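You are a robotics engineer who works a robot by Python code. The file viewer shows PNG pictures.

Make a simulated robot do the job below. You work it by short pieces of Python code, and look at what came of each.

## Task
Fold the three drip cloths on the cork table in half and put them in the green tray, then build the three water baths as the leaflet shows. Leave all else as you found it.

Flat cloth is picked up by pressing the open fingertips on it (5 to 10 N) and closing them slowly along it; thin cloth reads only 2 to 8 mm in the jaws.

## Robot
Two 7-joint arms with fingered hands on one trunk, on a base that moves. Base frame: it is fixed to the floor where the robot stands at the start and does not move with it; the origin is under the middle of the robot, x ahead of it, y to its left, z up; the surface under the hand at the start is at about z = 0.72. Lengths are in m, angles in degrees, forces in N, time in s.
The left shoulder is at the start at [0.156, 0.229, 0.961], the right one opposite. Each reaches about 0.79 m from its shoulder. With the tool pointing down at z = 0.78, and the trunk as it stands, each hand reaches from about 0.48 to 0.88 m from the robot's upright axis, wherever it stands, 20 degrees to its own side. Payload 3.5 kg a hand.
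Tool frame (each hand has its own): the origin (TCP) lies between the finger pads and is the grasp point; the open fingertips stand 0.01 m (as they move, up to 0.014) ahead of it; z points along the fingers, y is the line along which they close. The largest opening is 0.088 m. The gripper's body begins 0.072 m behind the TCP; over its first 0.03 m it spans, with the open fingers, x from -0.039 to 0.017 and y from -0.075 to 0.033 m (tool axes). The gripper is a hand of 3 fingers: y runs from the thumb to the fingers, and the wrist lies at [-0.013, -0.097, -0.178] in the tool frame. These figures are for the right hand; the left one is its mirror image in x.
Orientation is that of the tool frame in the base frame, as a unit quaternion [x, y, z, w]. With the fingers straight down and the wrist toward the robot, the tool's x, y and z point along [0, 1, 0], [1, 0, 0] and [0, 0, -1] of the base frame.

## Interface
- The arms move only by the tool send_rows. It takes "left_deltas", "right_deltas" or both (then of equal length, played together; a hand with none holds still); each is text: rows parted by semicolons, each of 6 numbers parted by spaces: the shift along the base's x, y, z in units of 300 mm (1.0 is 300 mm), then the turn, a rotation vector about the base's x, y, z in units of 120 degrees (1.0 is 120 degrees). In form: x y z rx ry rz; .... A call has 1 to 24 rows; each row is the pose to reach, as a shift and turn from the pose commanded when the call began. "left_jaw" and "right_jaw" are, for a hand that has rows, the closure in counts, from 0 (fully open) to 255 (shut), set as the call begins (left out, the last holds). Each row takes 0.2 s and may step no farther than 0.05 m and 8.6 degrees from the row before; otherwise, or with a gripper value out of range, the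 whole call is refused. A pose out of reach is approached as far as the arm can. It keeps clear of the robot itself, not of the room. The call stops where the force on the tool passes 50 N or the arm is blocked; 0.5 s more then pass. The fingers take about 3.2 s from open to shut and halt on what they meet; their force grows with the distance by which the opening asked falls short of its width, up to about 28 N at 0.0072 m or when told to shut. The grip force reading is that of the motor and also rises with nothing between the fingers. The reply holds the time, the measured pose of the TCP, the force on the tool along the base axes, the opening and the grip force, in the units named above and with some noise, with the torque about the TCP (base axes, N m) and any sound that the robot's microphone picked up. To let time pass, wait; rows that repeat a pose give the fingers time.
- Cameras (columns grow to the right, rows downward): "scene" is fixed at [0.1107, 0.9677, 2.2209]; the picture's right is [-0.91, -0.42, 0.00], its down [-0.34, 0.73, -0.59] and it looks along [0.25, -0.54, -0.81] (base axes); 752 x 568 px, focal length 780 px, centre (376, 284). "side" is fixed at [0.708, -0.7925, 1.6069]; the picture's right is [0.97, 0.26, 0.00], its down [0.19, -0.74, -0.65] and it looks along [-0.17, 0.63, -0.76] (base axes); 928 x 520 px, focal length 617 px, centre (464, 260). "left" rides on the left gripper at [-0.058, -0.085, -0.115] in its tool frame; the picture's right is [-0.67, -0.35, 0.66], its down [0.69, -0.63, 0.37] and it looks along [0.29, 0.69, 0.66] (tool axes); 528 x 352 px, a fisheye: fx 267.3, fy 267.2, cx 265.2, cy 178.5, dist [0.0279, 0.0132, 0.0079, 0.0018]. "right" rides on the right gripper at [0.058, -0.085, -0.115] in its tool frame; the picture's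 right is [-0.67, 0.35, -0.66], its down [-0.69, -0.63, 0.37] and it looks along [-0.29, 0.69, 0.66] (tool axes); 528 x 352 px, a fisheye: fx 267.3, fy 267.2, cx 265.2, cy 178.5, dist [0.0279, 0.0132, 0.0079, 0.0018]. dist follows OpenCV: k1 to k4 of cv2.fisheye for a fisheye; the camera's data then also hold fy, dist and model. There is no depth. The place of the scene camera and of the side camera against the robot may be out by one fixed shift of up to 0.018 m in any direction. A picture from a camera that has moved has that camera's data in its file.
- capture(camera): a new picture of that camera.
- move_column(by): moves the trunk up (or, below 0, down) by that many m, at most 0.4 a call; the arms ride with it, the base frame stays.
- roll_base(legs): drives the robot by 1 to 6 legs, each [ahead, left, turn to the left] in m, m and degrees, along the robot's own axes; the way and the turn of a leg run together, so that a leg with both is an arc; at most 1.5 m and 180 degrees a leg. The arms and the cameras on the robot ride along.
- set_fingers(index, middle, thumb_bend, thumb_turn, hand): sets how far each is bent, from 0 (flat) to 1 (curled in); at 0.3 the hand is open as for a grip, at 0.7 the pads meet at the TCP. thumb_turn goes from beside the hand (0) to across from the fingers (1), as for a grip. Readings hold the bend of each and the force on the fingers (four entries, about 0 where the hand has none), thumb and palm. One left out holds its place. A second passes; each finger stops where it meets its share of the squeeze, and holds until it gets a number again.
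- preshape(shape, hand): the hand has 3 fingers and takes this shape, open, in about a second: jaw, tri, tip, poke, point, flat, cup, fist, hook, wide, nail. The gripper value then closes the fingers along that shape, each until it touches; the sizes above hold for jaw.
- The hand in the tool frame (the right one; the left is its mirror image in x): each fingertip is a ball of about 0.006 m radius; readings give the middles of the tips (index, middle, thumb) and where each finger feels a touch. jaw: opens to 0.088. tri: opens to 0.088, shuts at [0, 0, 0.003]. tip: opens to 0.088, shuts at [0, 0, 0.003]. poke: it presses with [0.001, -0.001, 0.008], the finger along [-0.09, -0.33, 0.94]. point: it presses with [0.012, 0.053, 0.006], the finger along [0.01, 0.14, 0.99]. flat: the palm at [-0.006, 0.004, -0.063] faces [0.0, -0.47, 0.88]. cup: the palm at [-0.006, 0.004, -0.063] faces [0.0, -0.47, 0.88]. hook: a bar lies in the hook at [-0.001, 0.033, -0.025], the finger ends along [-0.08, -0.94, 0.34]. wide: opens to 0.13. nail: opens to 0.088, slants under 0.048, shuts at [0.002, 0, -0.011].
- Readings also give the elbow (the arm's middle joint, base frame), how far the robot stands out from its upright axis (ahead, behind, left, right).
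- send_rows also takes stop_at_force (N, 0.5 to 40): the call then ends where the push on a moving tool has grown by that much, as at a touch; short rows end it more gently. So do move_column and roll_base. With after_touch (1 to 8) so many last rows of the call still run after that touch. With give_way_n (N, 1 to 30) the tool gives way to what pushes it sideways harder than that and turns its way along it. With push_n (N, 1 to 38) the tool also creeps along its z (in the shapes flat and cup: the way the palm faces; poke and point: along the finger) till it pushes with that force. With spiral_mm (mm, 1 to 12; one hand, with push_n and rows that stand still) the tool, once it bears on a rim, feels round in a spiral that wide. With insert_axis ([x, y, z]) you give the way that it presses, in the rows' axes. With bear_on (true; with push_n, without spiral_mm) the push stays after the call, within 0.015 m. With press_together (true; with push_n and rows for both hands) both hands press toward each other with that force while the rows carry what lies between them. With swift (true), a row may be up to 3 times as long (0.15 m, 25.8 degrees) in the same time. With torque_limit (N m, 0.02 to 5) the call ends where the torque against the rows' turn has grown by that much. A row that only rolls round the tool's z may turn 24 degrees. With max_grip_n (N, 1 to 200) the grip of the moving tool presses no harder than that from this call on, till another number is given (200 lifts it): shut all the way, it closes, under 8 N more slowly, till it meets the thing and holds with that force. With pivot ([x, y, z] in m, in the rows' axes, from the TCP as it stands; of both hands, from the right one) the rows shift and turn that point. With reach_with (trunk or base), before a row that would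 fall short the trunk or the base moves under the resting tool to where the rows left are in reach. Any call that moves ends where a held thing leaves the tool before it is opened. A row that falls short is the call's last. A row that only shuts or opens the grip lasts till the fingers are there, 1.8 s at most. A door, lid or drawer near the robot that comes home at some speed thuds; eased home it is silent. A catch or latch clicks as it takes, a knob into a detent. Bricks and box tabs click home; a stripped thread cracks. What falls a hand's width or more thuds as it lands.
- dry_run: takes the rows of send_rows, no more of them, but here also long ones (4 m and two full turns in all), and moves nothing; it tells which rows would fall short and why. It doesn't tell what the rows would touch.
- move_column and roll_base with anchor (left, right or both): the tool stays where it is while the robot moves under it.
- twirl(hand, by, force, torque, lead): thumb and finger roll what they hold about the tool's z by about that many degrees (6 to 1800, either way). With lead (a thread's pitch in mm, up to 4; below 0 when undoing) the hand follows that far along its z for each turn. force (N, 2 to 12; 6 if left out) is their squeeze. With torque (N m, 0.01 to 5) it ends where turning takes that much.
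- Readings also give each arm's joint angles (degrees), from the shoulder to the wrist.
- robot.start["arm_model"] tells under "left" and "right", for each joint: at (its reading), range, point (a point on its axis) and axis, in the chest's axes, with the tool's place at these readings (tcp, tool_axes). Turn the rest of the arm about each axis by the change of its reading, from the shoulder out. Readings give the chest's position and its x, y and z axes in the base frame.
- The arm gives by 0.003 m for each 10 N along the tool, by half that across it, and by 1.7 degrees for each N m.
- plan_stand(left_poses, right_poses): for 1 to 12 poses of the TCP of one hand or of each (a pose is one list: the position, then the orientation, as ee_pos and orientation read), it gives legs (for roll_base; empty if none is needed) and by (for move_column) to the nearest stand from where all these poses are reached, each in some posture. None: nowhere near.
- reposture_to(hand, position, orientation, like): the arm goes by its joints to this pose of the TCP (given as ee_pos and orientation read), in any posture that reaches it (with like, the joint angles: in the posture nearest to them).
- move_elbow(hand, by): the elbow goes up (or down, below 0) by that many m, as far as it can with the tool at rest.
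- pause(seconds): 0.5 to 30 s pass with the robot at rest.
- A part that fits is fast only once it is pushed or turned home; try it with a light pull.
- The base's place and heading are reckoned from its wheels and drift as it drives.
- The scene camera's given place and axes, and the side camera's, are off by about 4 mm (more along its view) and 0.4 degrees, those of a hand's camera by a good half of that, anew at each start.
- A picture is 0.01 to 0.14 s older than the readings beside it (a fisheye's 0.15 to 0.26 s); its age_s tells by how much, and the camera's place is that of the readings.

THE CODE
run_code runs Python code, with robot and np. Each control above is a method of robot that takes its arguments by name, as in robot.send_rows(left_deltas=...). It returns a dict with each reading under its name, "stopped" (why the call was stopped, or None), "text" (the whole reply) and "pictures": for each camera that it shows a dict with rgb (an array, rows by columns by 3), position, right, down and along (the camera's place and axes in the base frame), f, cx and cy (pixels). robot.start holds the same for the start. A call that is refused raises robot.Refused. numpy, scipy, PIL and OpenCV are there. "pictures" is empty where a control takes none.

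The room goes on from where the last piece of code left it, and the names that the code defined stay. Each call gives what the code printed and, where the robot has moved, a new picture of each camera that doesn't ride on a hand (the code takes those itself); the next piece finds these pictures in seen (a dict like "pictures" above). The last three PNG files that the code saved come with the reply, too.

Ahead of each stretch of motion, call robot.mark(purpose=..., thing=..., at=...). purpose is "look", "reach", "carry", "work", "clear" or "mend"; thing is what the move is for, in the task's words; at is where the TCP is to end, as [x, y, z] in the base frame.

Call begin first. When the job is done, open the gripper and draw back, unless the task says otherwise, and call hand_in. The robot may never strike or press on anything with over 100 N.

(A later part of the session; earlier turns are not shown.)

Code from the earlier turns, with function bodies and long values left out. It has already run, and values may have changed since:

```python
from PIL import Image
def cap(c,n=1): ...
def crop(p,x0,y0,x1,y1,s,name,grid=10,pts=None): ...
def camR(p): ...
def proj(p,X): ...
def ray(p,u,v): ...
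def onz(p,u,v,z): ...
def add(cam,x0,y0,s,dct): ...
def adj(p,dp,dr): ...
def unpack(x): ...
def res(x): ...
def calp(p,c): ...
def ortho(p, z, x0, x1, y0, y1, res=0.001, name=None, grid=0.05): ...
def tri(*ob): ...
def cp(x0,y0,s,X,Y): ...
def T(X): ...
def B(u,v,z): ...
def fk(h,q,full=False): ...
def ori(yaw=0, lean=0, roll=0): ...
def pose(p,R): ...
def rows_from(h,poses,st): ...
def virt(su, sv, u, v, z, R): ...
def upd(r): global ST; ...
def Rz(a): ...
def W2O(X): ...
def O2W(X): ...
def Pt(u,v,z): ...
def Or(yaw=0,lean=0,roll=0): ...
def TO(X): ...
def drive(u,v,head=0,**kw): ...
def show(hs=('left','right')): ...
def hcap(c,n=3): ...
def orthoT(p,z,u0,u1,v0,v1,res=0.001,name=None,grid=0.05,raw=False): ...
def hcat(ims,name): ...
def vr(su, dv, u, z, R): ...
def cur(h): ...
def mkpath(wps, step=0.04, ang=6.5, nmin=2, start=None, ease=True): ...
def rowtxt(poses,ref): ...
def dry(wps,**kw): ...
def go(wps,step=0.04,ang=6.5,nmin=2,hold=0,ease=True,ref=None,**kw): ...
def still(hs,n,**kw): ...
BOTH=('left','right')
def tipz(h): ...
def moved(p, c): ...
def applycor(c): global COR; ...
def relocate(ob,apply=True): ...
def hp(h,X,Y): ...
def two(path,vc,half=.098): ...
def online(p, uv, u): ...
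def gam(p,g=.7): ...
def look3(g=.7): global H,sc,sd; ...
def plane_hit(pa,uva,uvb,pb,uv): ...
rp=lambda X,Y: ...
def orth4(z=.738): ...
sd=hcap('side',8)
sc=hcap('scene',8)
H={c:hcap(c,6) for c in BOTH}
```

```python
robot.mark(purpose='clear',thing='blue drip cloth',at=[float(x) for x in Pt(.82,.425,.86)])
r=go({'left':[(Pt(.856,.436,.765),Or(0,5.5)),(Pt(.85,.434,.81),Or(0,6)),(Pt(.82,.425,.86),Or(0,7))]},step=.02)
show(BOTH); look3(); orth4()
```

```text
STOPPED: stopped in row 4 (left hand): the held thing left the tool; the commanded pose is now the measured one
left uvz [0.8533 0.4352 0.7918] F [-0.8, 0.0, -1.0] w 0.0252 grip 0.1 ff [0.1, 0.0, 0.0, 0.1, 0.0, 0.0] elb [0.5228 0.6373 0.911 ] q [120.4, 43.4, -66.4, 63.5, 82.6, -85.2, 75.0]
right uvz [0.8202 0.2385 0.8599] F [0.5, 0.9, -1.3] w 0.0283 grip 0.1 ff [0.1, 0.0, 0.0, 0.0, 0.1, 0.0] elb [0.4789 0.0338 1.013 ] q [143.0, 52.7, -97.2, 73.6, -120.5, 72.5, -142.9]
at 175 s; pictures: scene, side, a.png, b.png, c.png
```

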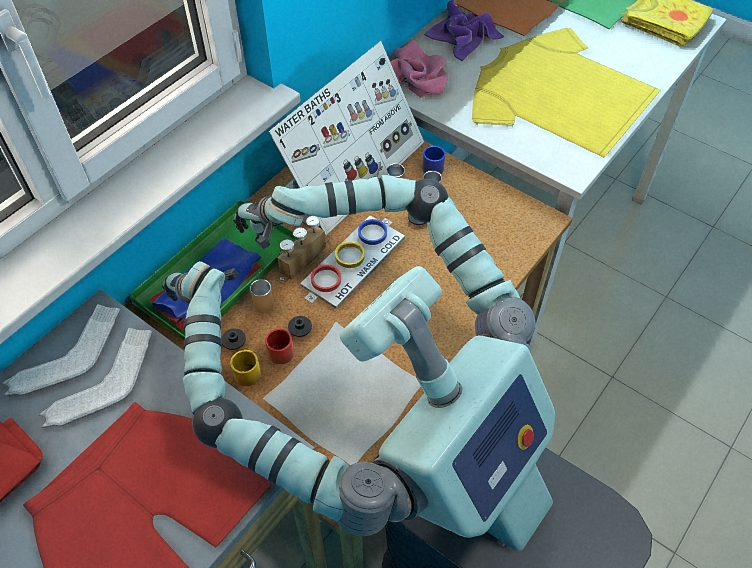

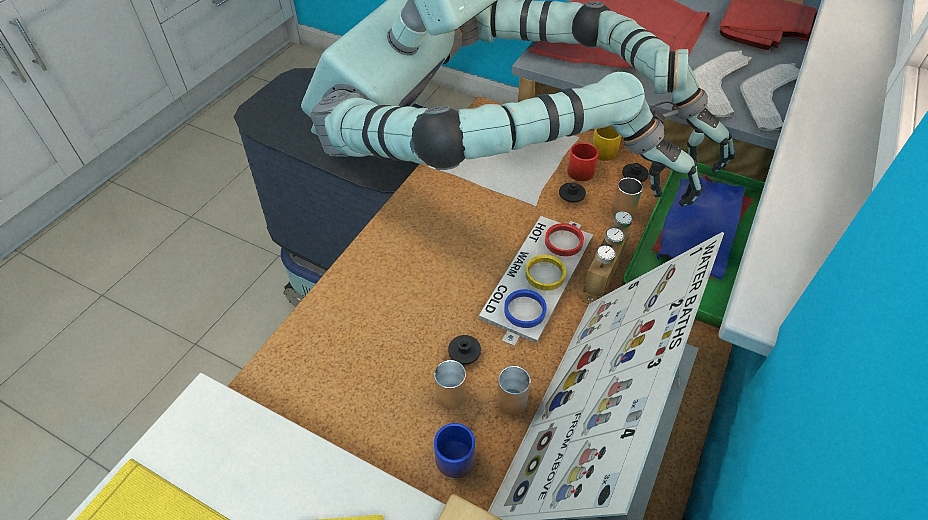

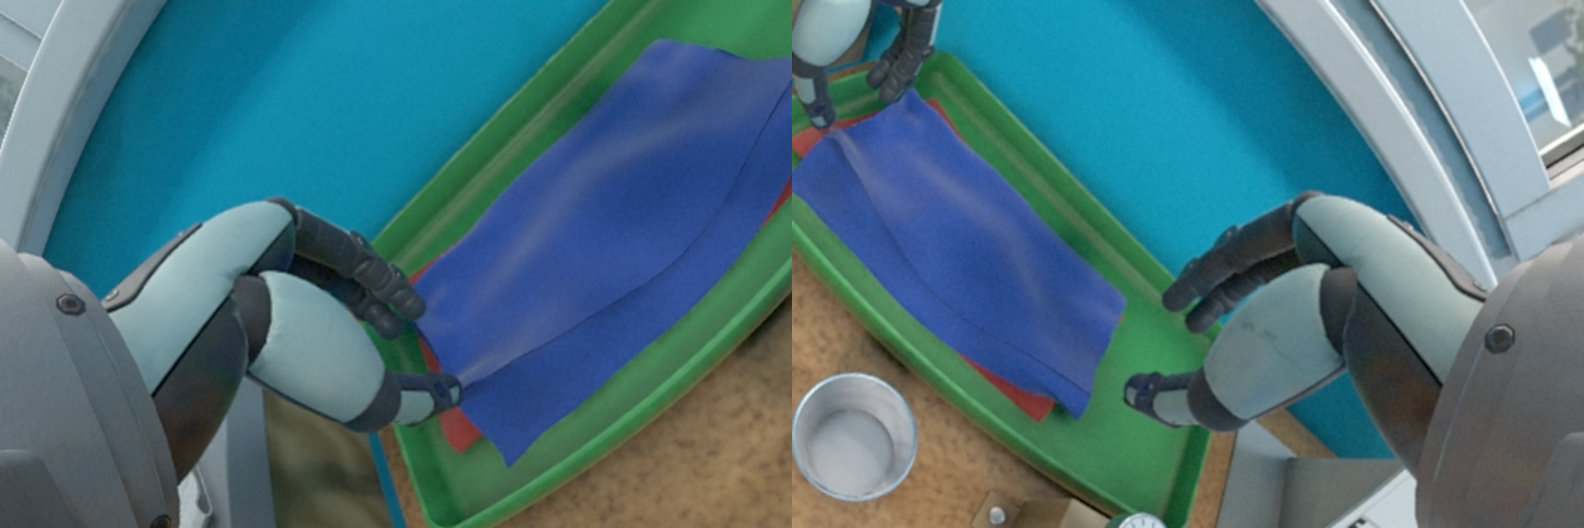

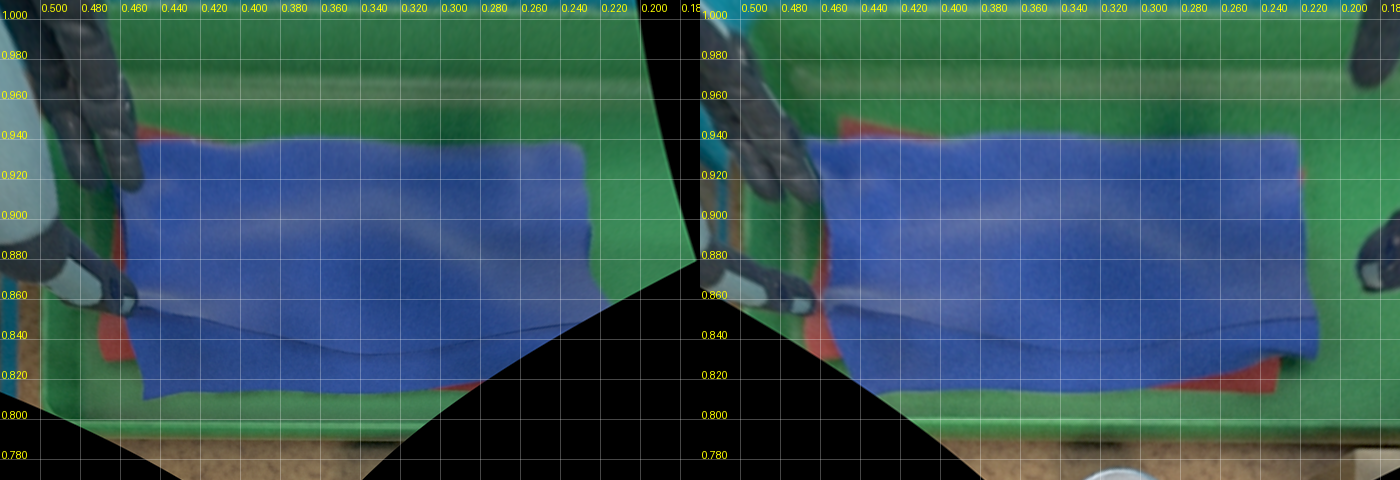

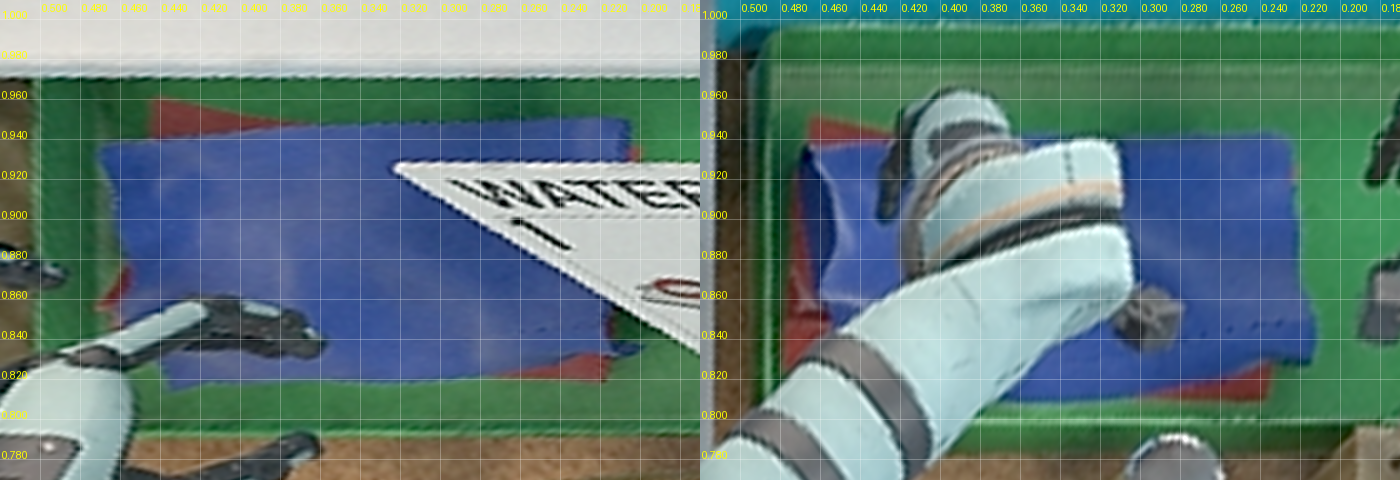

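```python
H={c:hcap(c,5) for c in BOTH}; sd=hcap('side',8); sc=hcap('scene',10)
hcat([crop(gam(sd,.6),670,160,760,230,9,'t1.png'),crop(gam(sc,.6),140,275,210,345,9,'t2.png')],'t3.png')
hcat([crop(gam(H['left'],.55),255,160,365,320,5,'t1.png'),crop(gam(H['right'],.55),0,40,130,170,6,'t2.png')],'a.png')
Image.open('t3.png').save('b.png')
hcat([orthoT(gam(p,.6),.738,.79,.98,.38,.49,.0003,grid=.02) for p in (H['left'],H['right'],sd,sc)],'c.png')
```

```text
at 175 s; pictures: a.png, b.png, c.png
```

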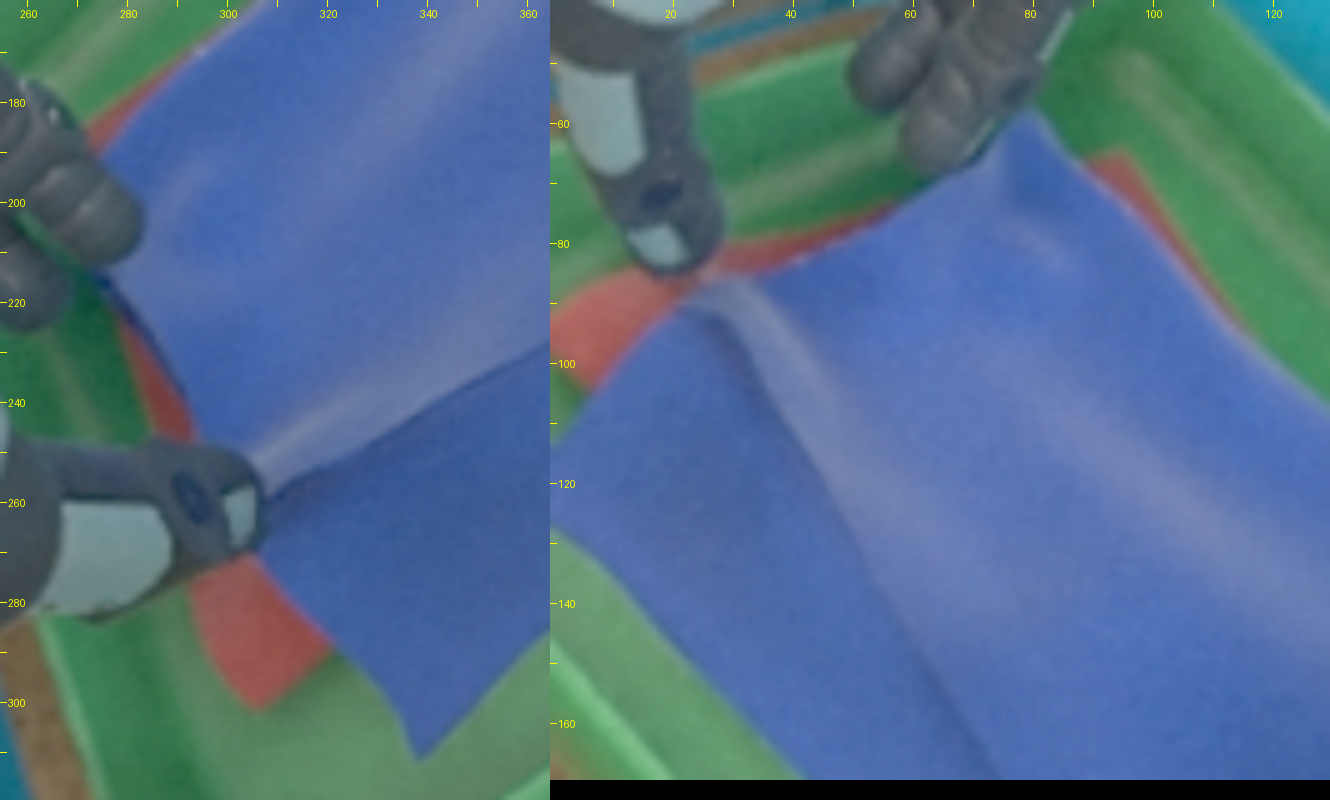

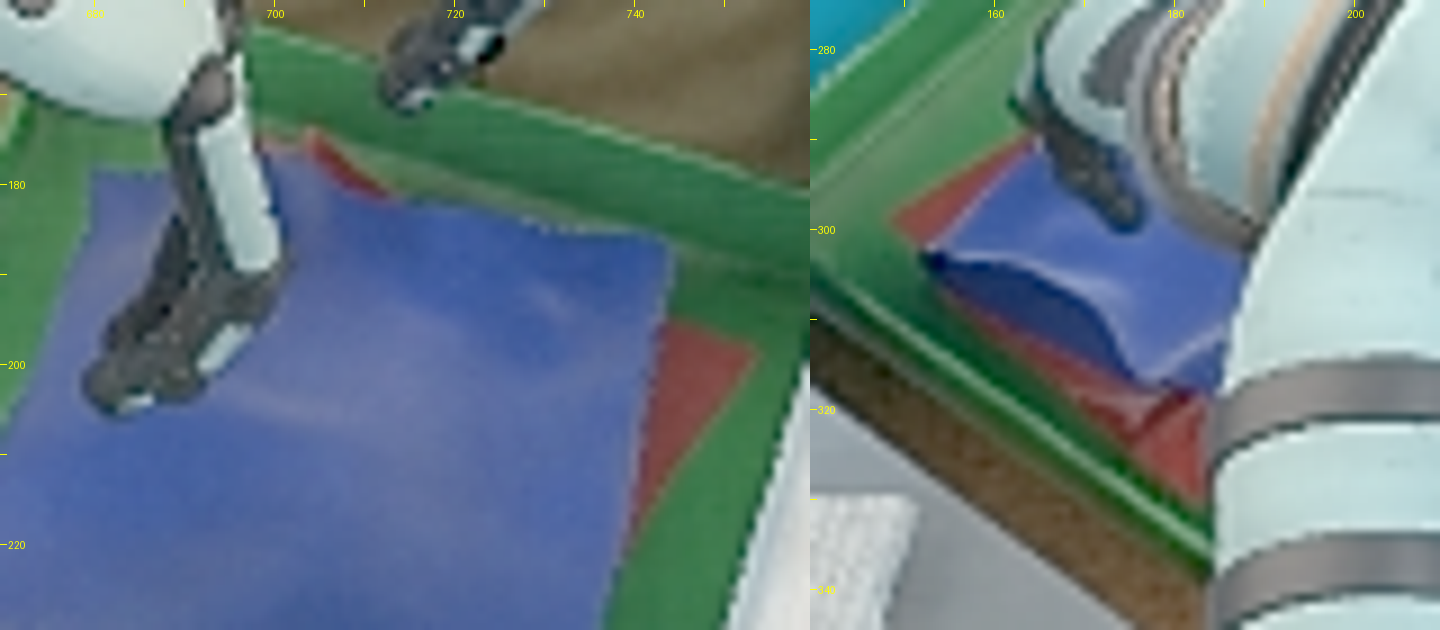

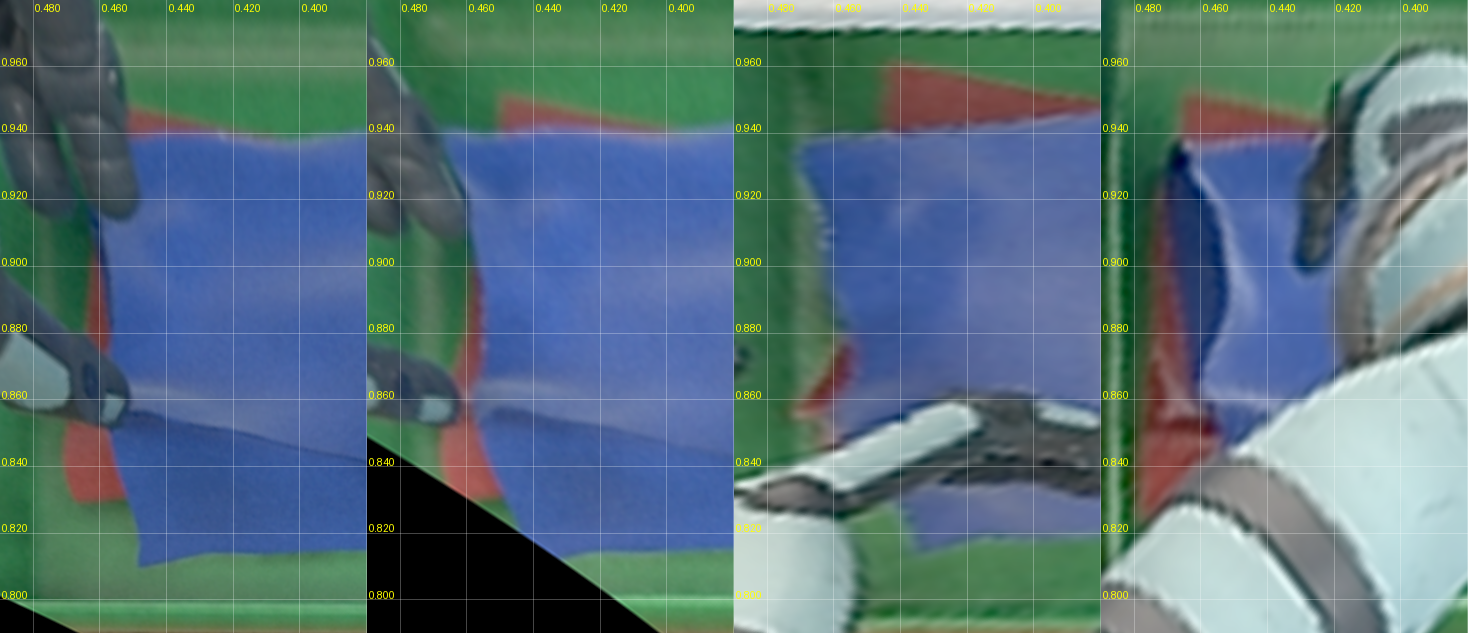

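```python
robot.mark(purpose='mend',thing='blue drip cloth',at=[float(x) for x in Pt(.90,.446,.742)])
w={'left':[(Pt(.90,.442,.785),Or(0,9)),(Pt(.938,.446,.765),Or(0,12)),(Pt(.94,.446,.75),Or(0,12)),(Pt(.932,.446,.743),Or(0,12)),(Pt(.90,.446,.7425),Or(0,10))]}
if dry(w):
    r=go(w,step=.012,left_jaw=235)
show(['left']); print(tipz('left')); look3()
```

```text
dry 5 rows: left hand would fall short: row 3 (row 3: the arm is stretched; short by 0.005 m and 0.0 degrees; another posture of the arm reaches the last pose; with reach_with the robot looks for a place from which the rows are in reach)
left uvz [0.8533 0.4352 0.7918] F [-0.8, 0.0, -1.0] w 0.0252 grip 0.1 ff [0.1, 0.0, 0.0, 0.1, 0.0, 0.0] elb [0.5228 0.6373 0.911 ] q [120.4, 43.4, -66.4, 63.5, 82.6, -85.2, 75.0]
[[0.8738 0.4307 0.7906]
 [0.874  0.4447 0.7912]
 [0.8336 0.4354 0.7868]]
at 175 s; pictures: scene, side, a.png, b.png, c.png
```

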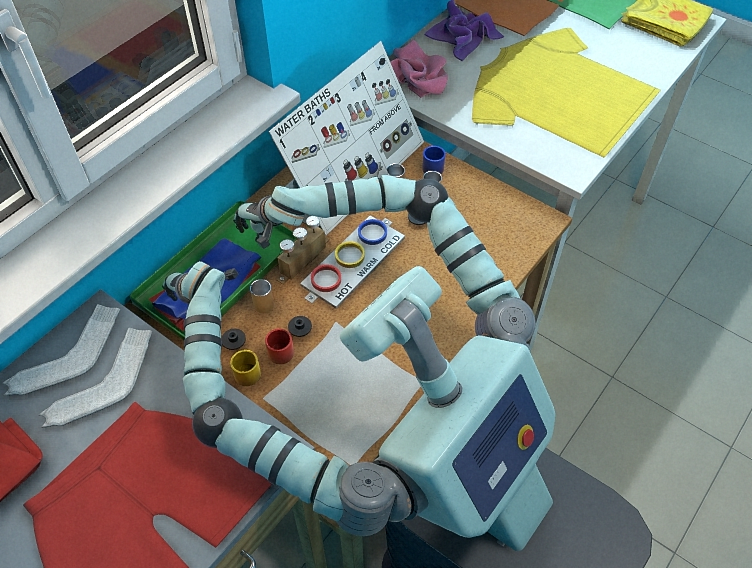

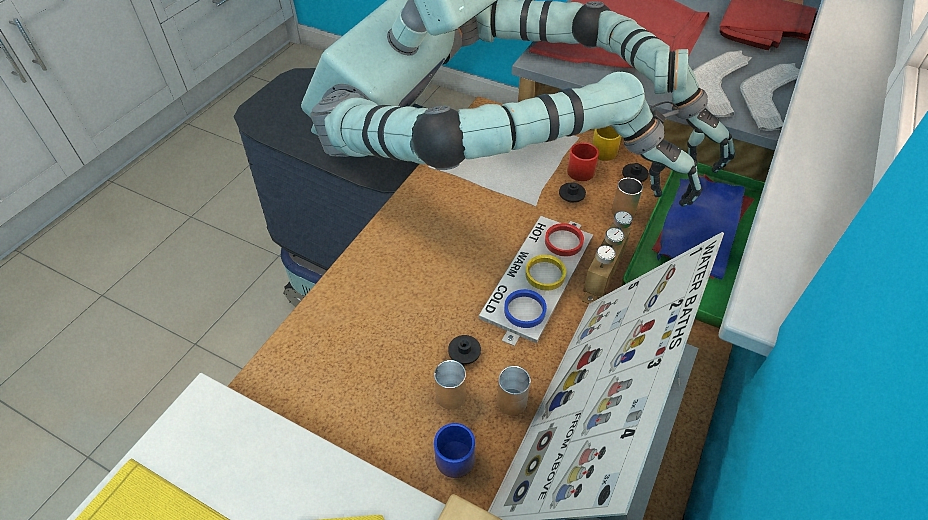

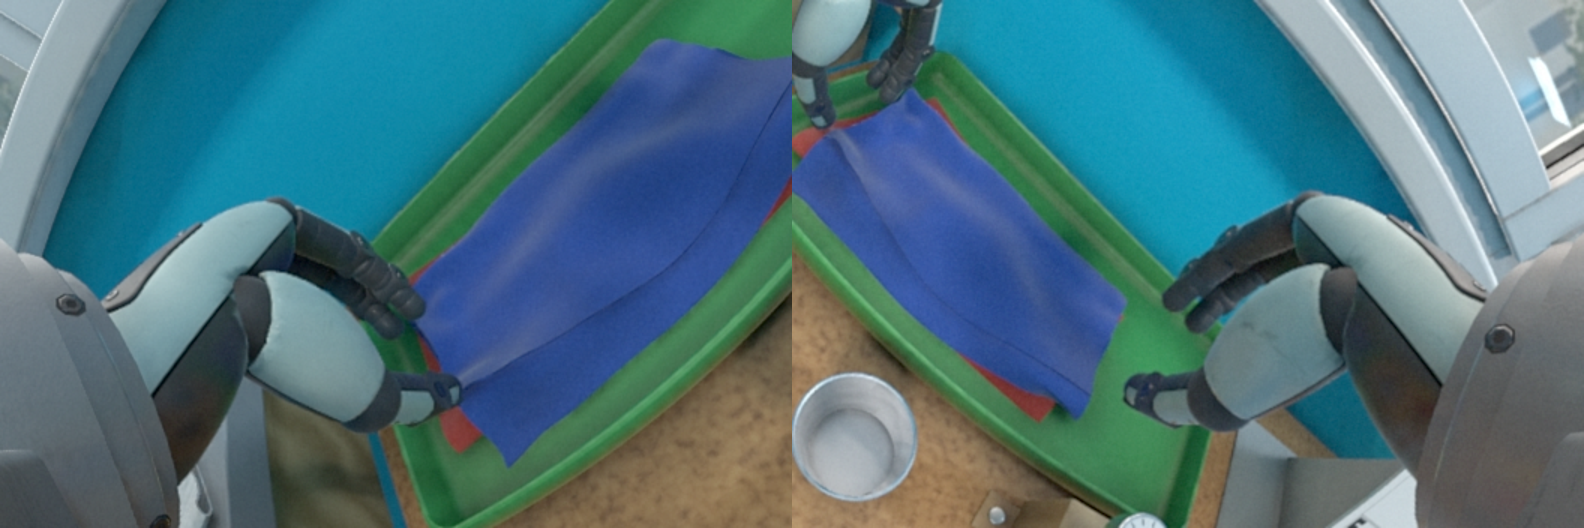

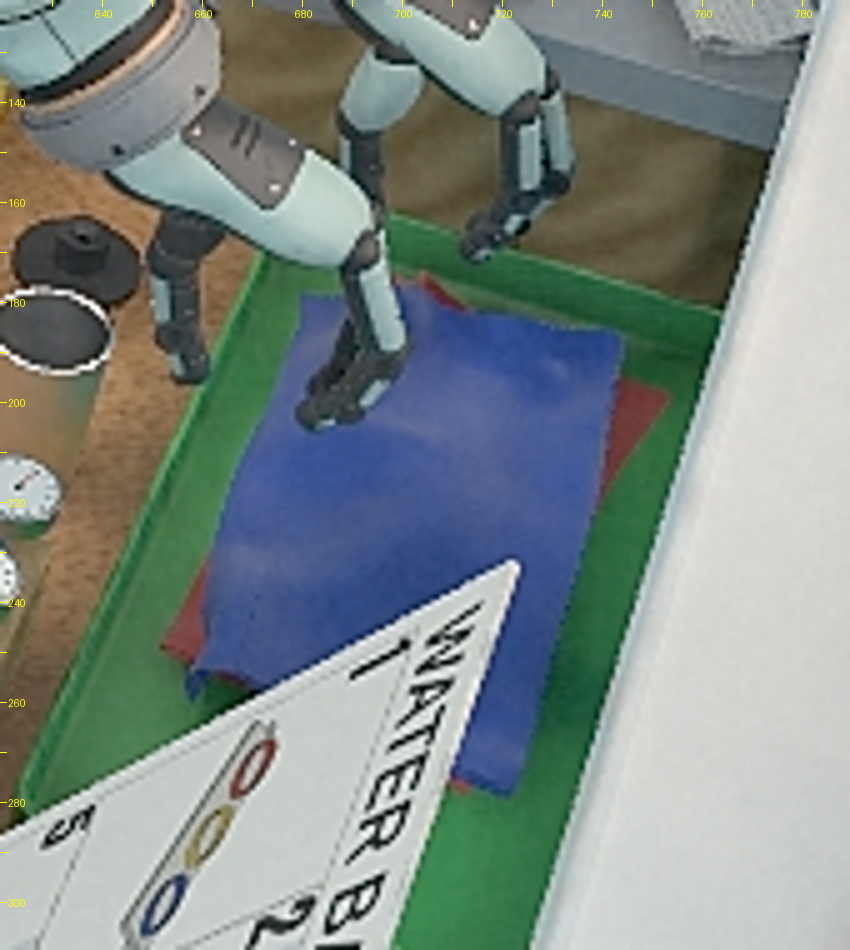

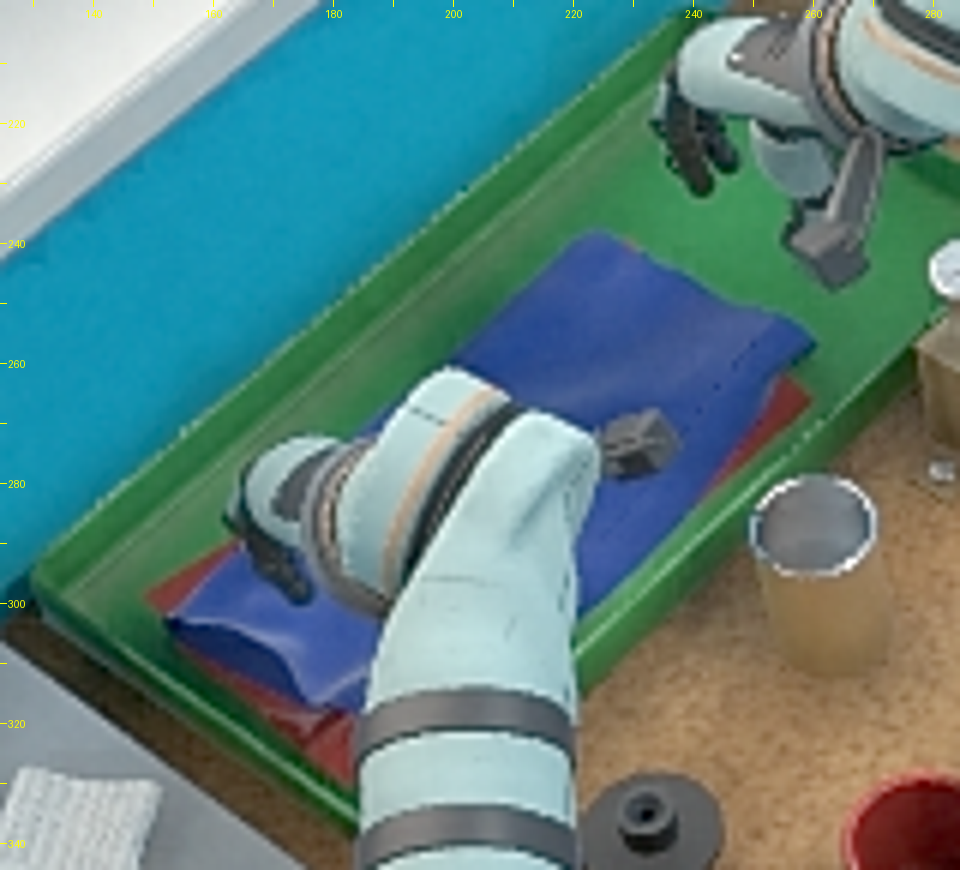

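```python
w={'left':[(Pt(.90,.442,.785),Or(0,11)),(Pt(.933,.446,.765),Or(0,15)),(Pt(.935,.446,.751),Or(0,15)),(Pt(.928,.446,.743),Or(0,14)),(Pt(.897,.446,.7425),Or(0,10))]}
if dry(w,step=.012):
    r=go(w,step=.012,left_jaw=235)
show(['left']); print(tipz('left')); look3()
```

```text
dry 13 rows: every row is in reach
left uvz [0.8972 0.4455 0.7408] F [0.5, -0.5, 0.1] w 0.0042 grip 0.2 ff [0.1, 0.1, 0.0, 0.0, 0.1, 0.0] elb [0.5271 0.6198 0.878 ] q [115.2, 38.4, -65.7, 52.8, 70.9, -71.0, 67.1]
[[0.9061 0.4415 0.7386]
 [0.9073 0.454  0.7393]
 [0.8878 0.4453 0.7366]]
at 178 s; pictures: scene, side, a.png, b.png, c.png
```

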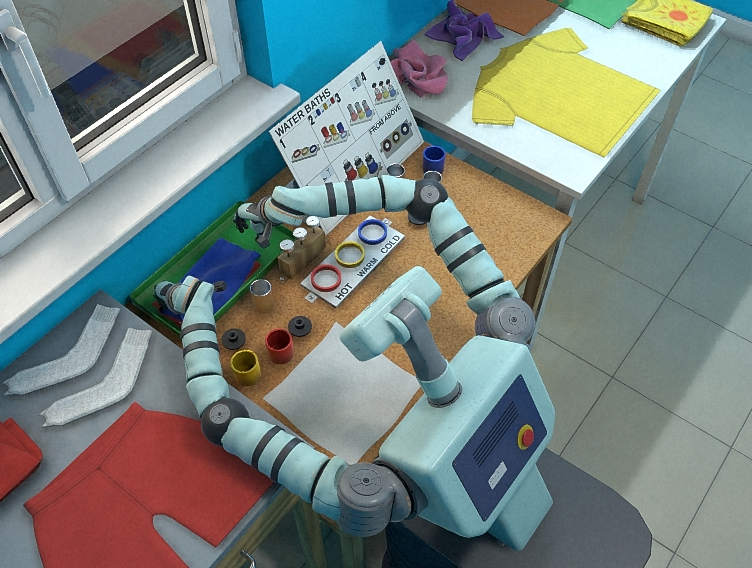

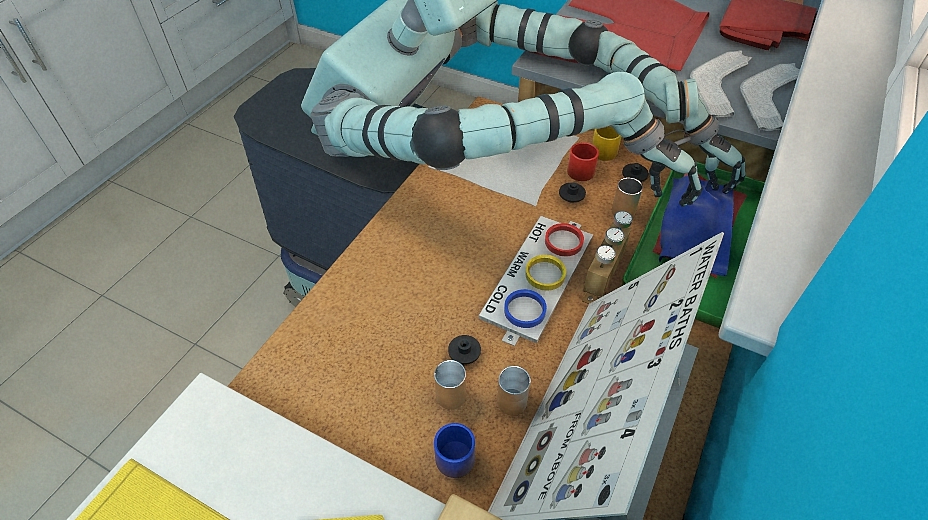

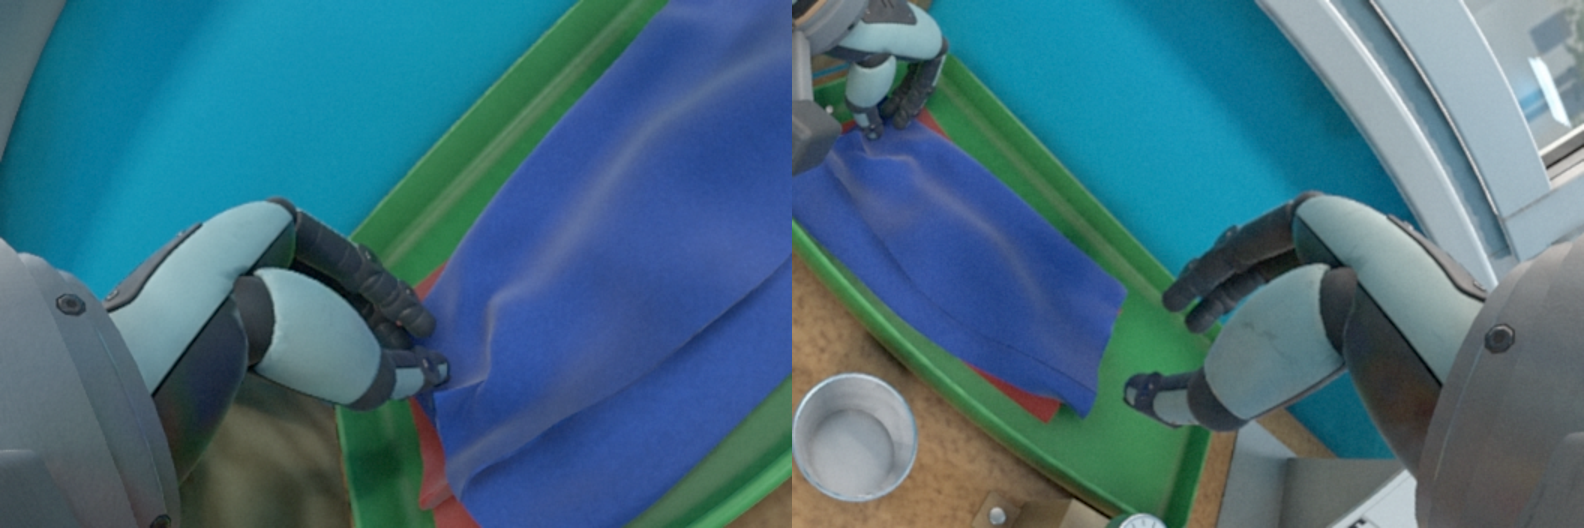

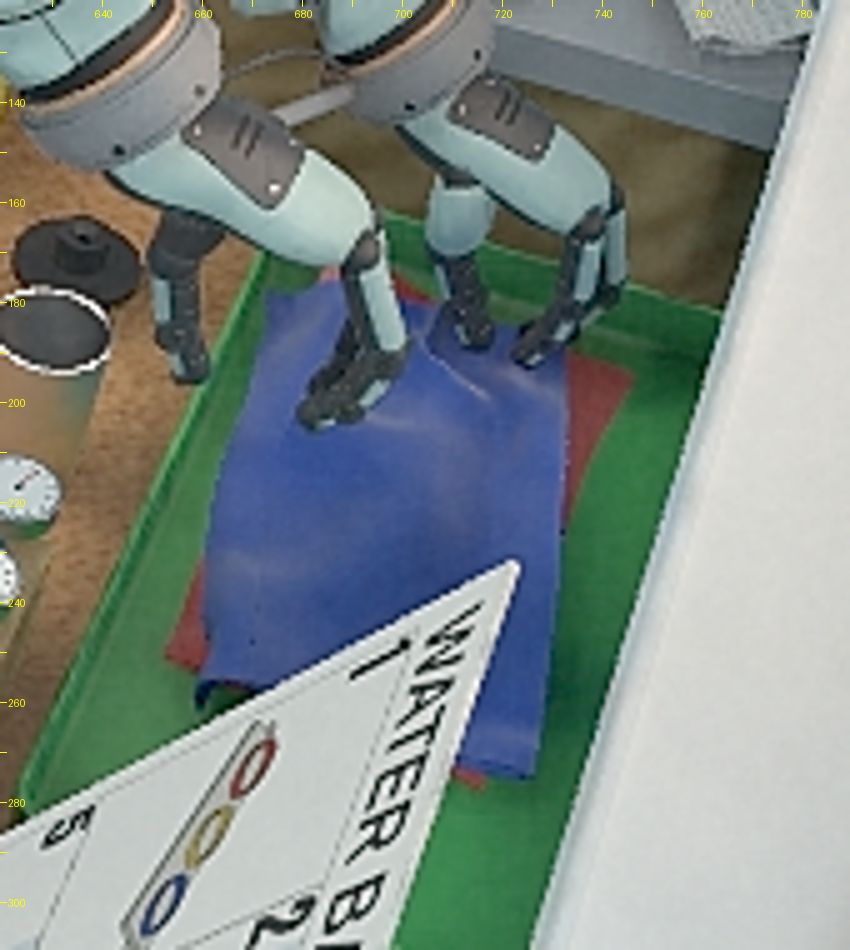

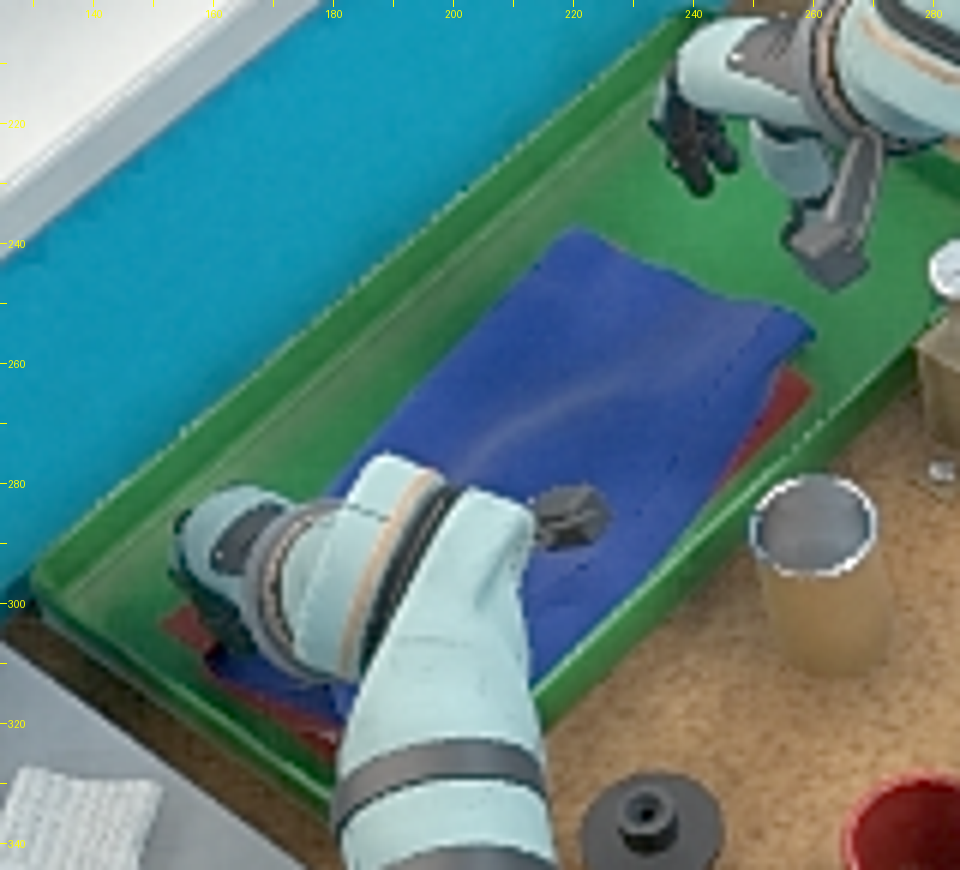

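```python
orth4()
```

```text
at 178 s; pictures: b.png, c.png
```

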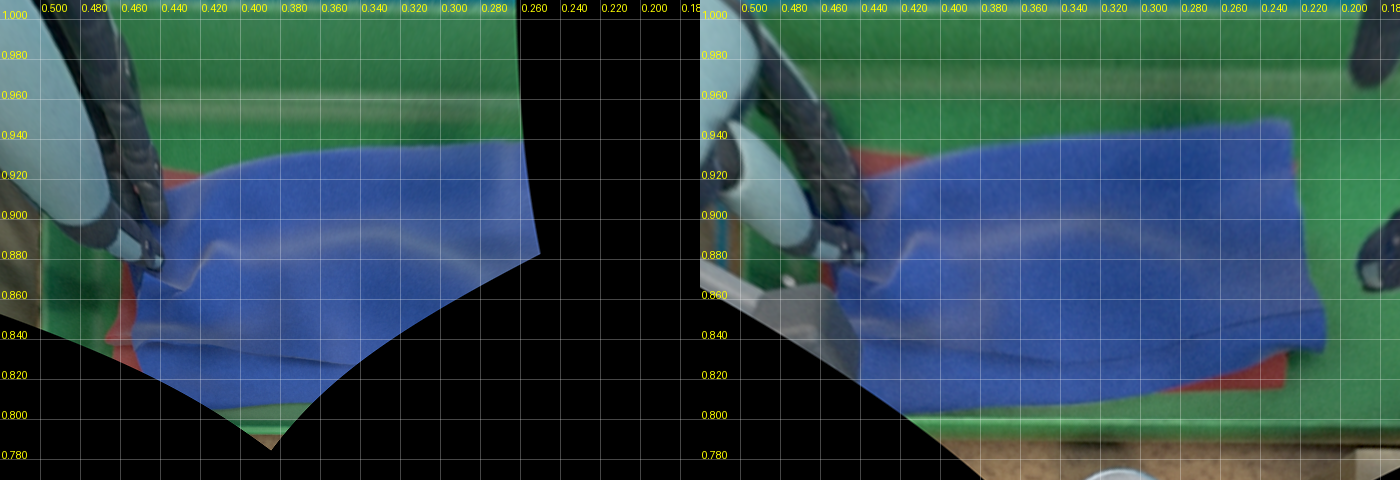

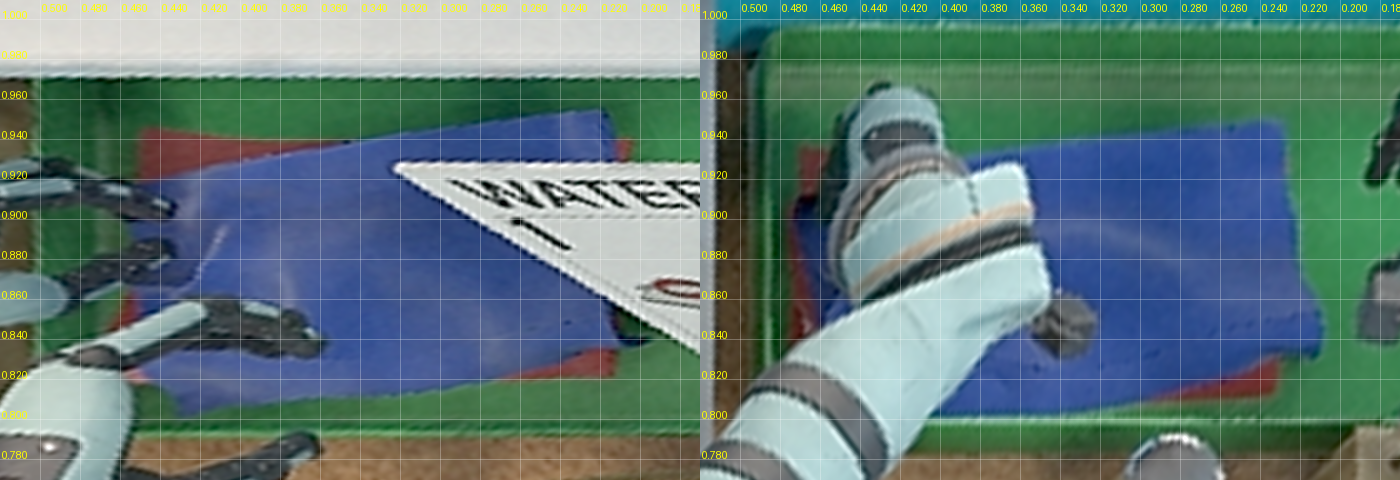

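```python
robot.mark(purpose='mend',thing='blue drip cloth',at=[float(x) for x in Pt(.868,.445,.748)])
r=go({'left':[(Pt(.888,.445,.7445),Or(0,9)),(Pt(.868,.445,.7475),Or(0,7))]},step=.007)
show(['left']); print(tipz('left')); look3(); orth4()
```

```text
left uvz [0.8679 0.4454 0.7479] F [0.6, -0.6, 0.0] w 0.0073 grip 0.1 ff [0.1, 0.1, 0.0, 0.0, 0.0, 0.0] elb [0.5234 0.6395 0.887 ] q [115.8, 42.7, -66.9, 61.8, 76.6, -78.3, 72.6]
[[0.8767 0.4414 0.7451]
 [0.8779 0.4539 0.7458]
 [0.8581 0.4454 0.7444]]
at 180 s; pictures: scene, side, a.png, b.png, c.png
```

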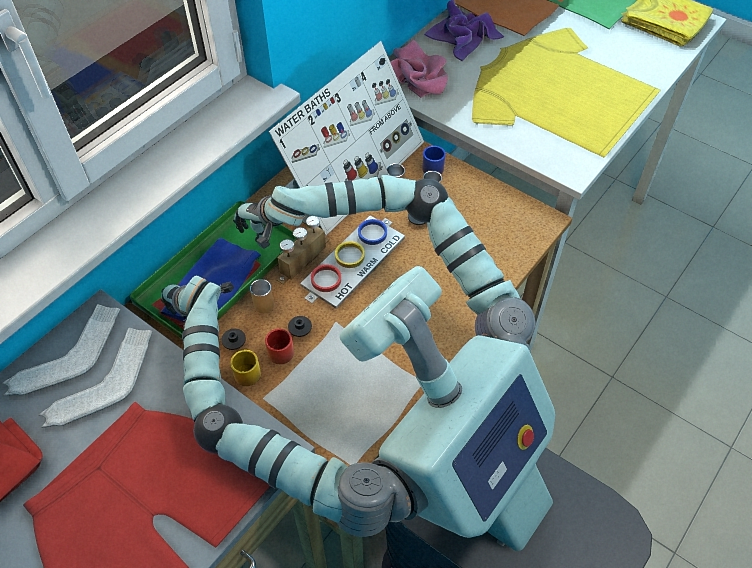

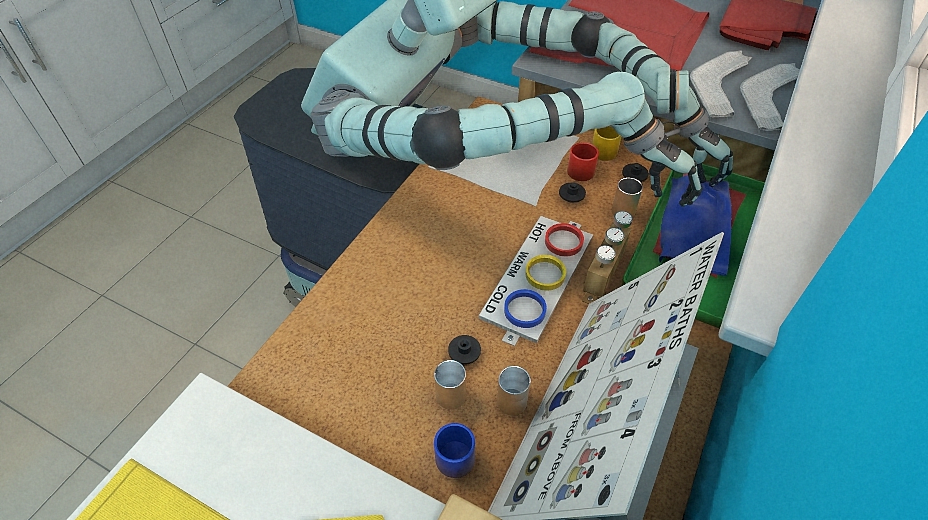

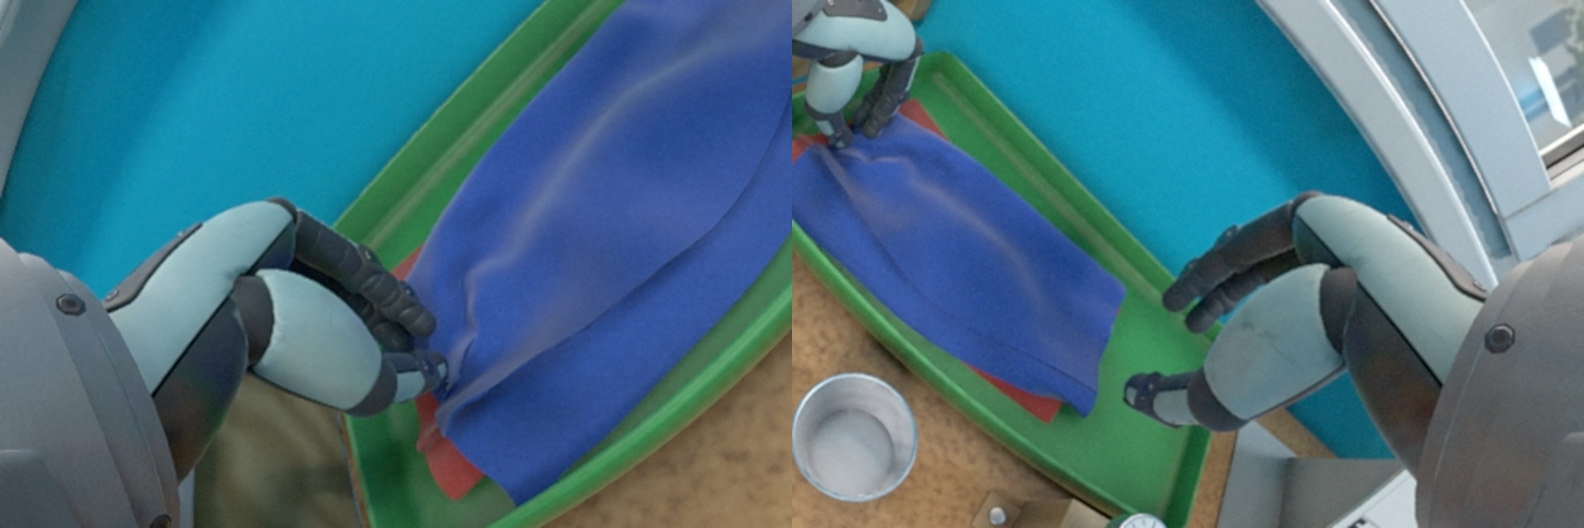

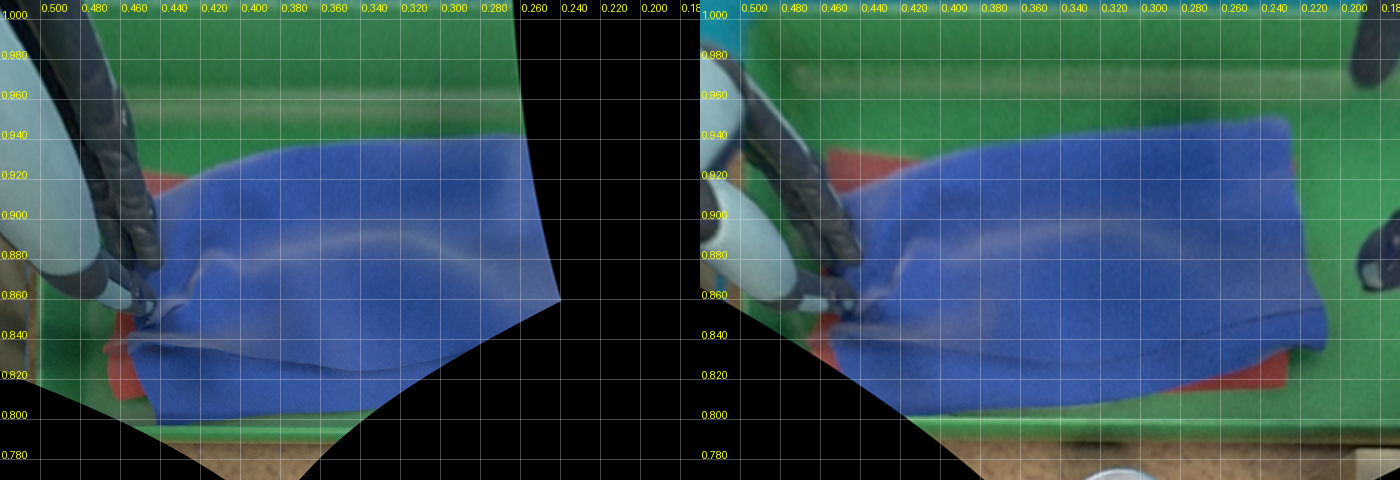

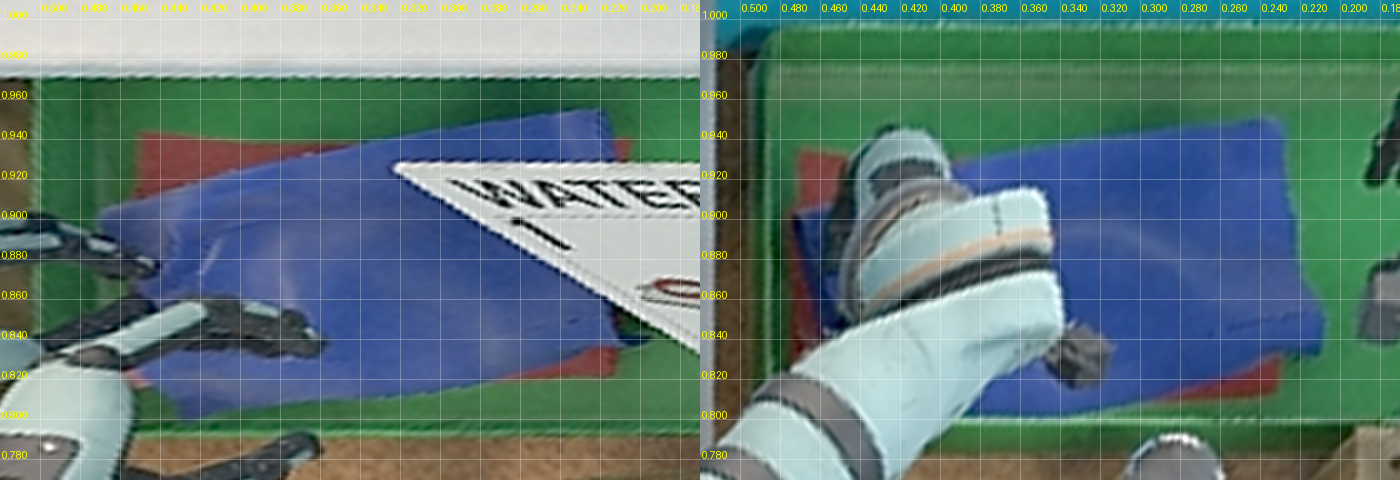

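```python
robot.mark(purpose='mend',thing='blue drip cloth',at=[float(x) for x in Pt(.868,.44,.785)])
r=go({'left':[(Pt(.869,.444,.765),Or(0,6)),(Pt(.868,.44,.785),Or(0,4))]},step=.012)
show(['left']); print(tipz('left'))
H={c:hcap(c,5) for c in BOTH}; sd=hcap('side',8); sc=hcap('scene',10)
hcat([crop(gam(sd,.6),665,160,755,230,9,'t1.png'),crop(gam(sc,.6),145,275,215,345,9,'t2.png')],'t3.png')
hcat([crop(gam(H['left'],.55),255,160,375,330,5,'t1.png'),crop(gam(H['right'],.55),0,40,130,170,6,'t2.png')],'a.png')
Image.open('t3.png').save('b.png')
hcat([orthoT(gam(p,.6),.738,.78,.97,.38,.49,.0003,grid=.02) for p in (H['left'],H['right'],sd,sc)],'c.png')
```

```text
left uvz [0.8676 0.4402 0.7845] F [-0.5, -0.8, -0.4] w 0.0073 grip 0.1 ff [0.0, 0.1, 0.0, 0.0, 0.0, 0.0] elb [0.526  0.6206 0.907 ] q [120.2, 40.0, -64.7, 55.1, 83.0, -84.0, 68.5]
[[0.8763 0.4361 0.7813]
 [0.8776 0.4486 0.7819]
 [0.8577 0.4402 0.7815]]
at 181 s; pictures: scene, side, a.png, b.png, c.png
```

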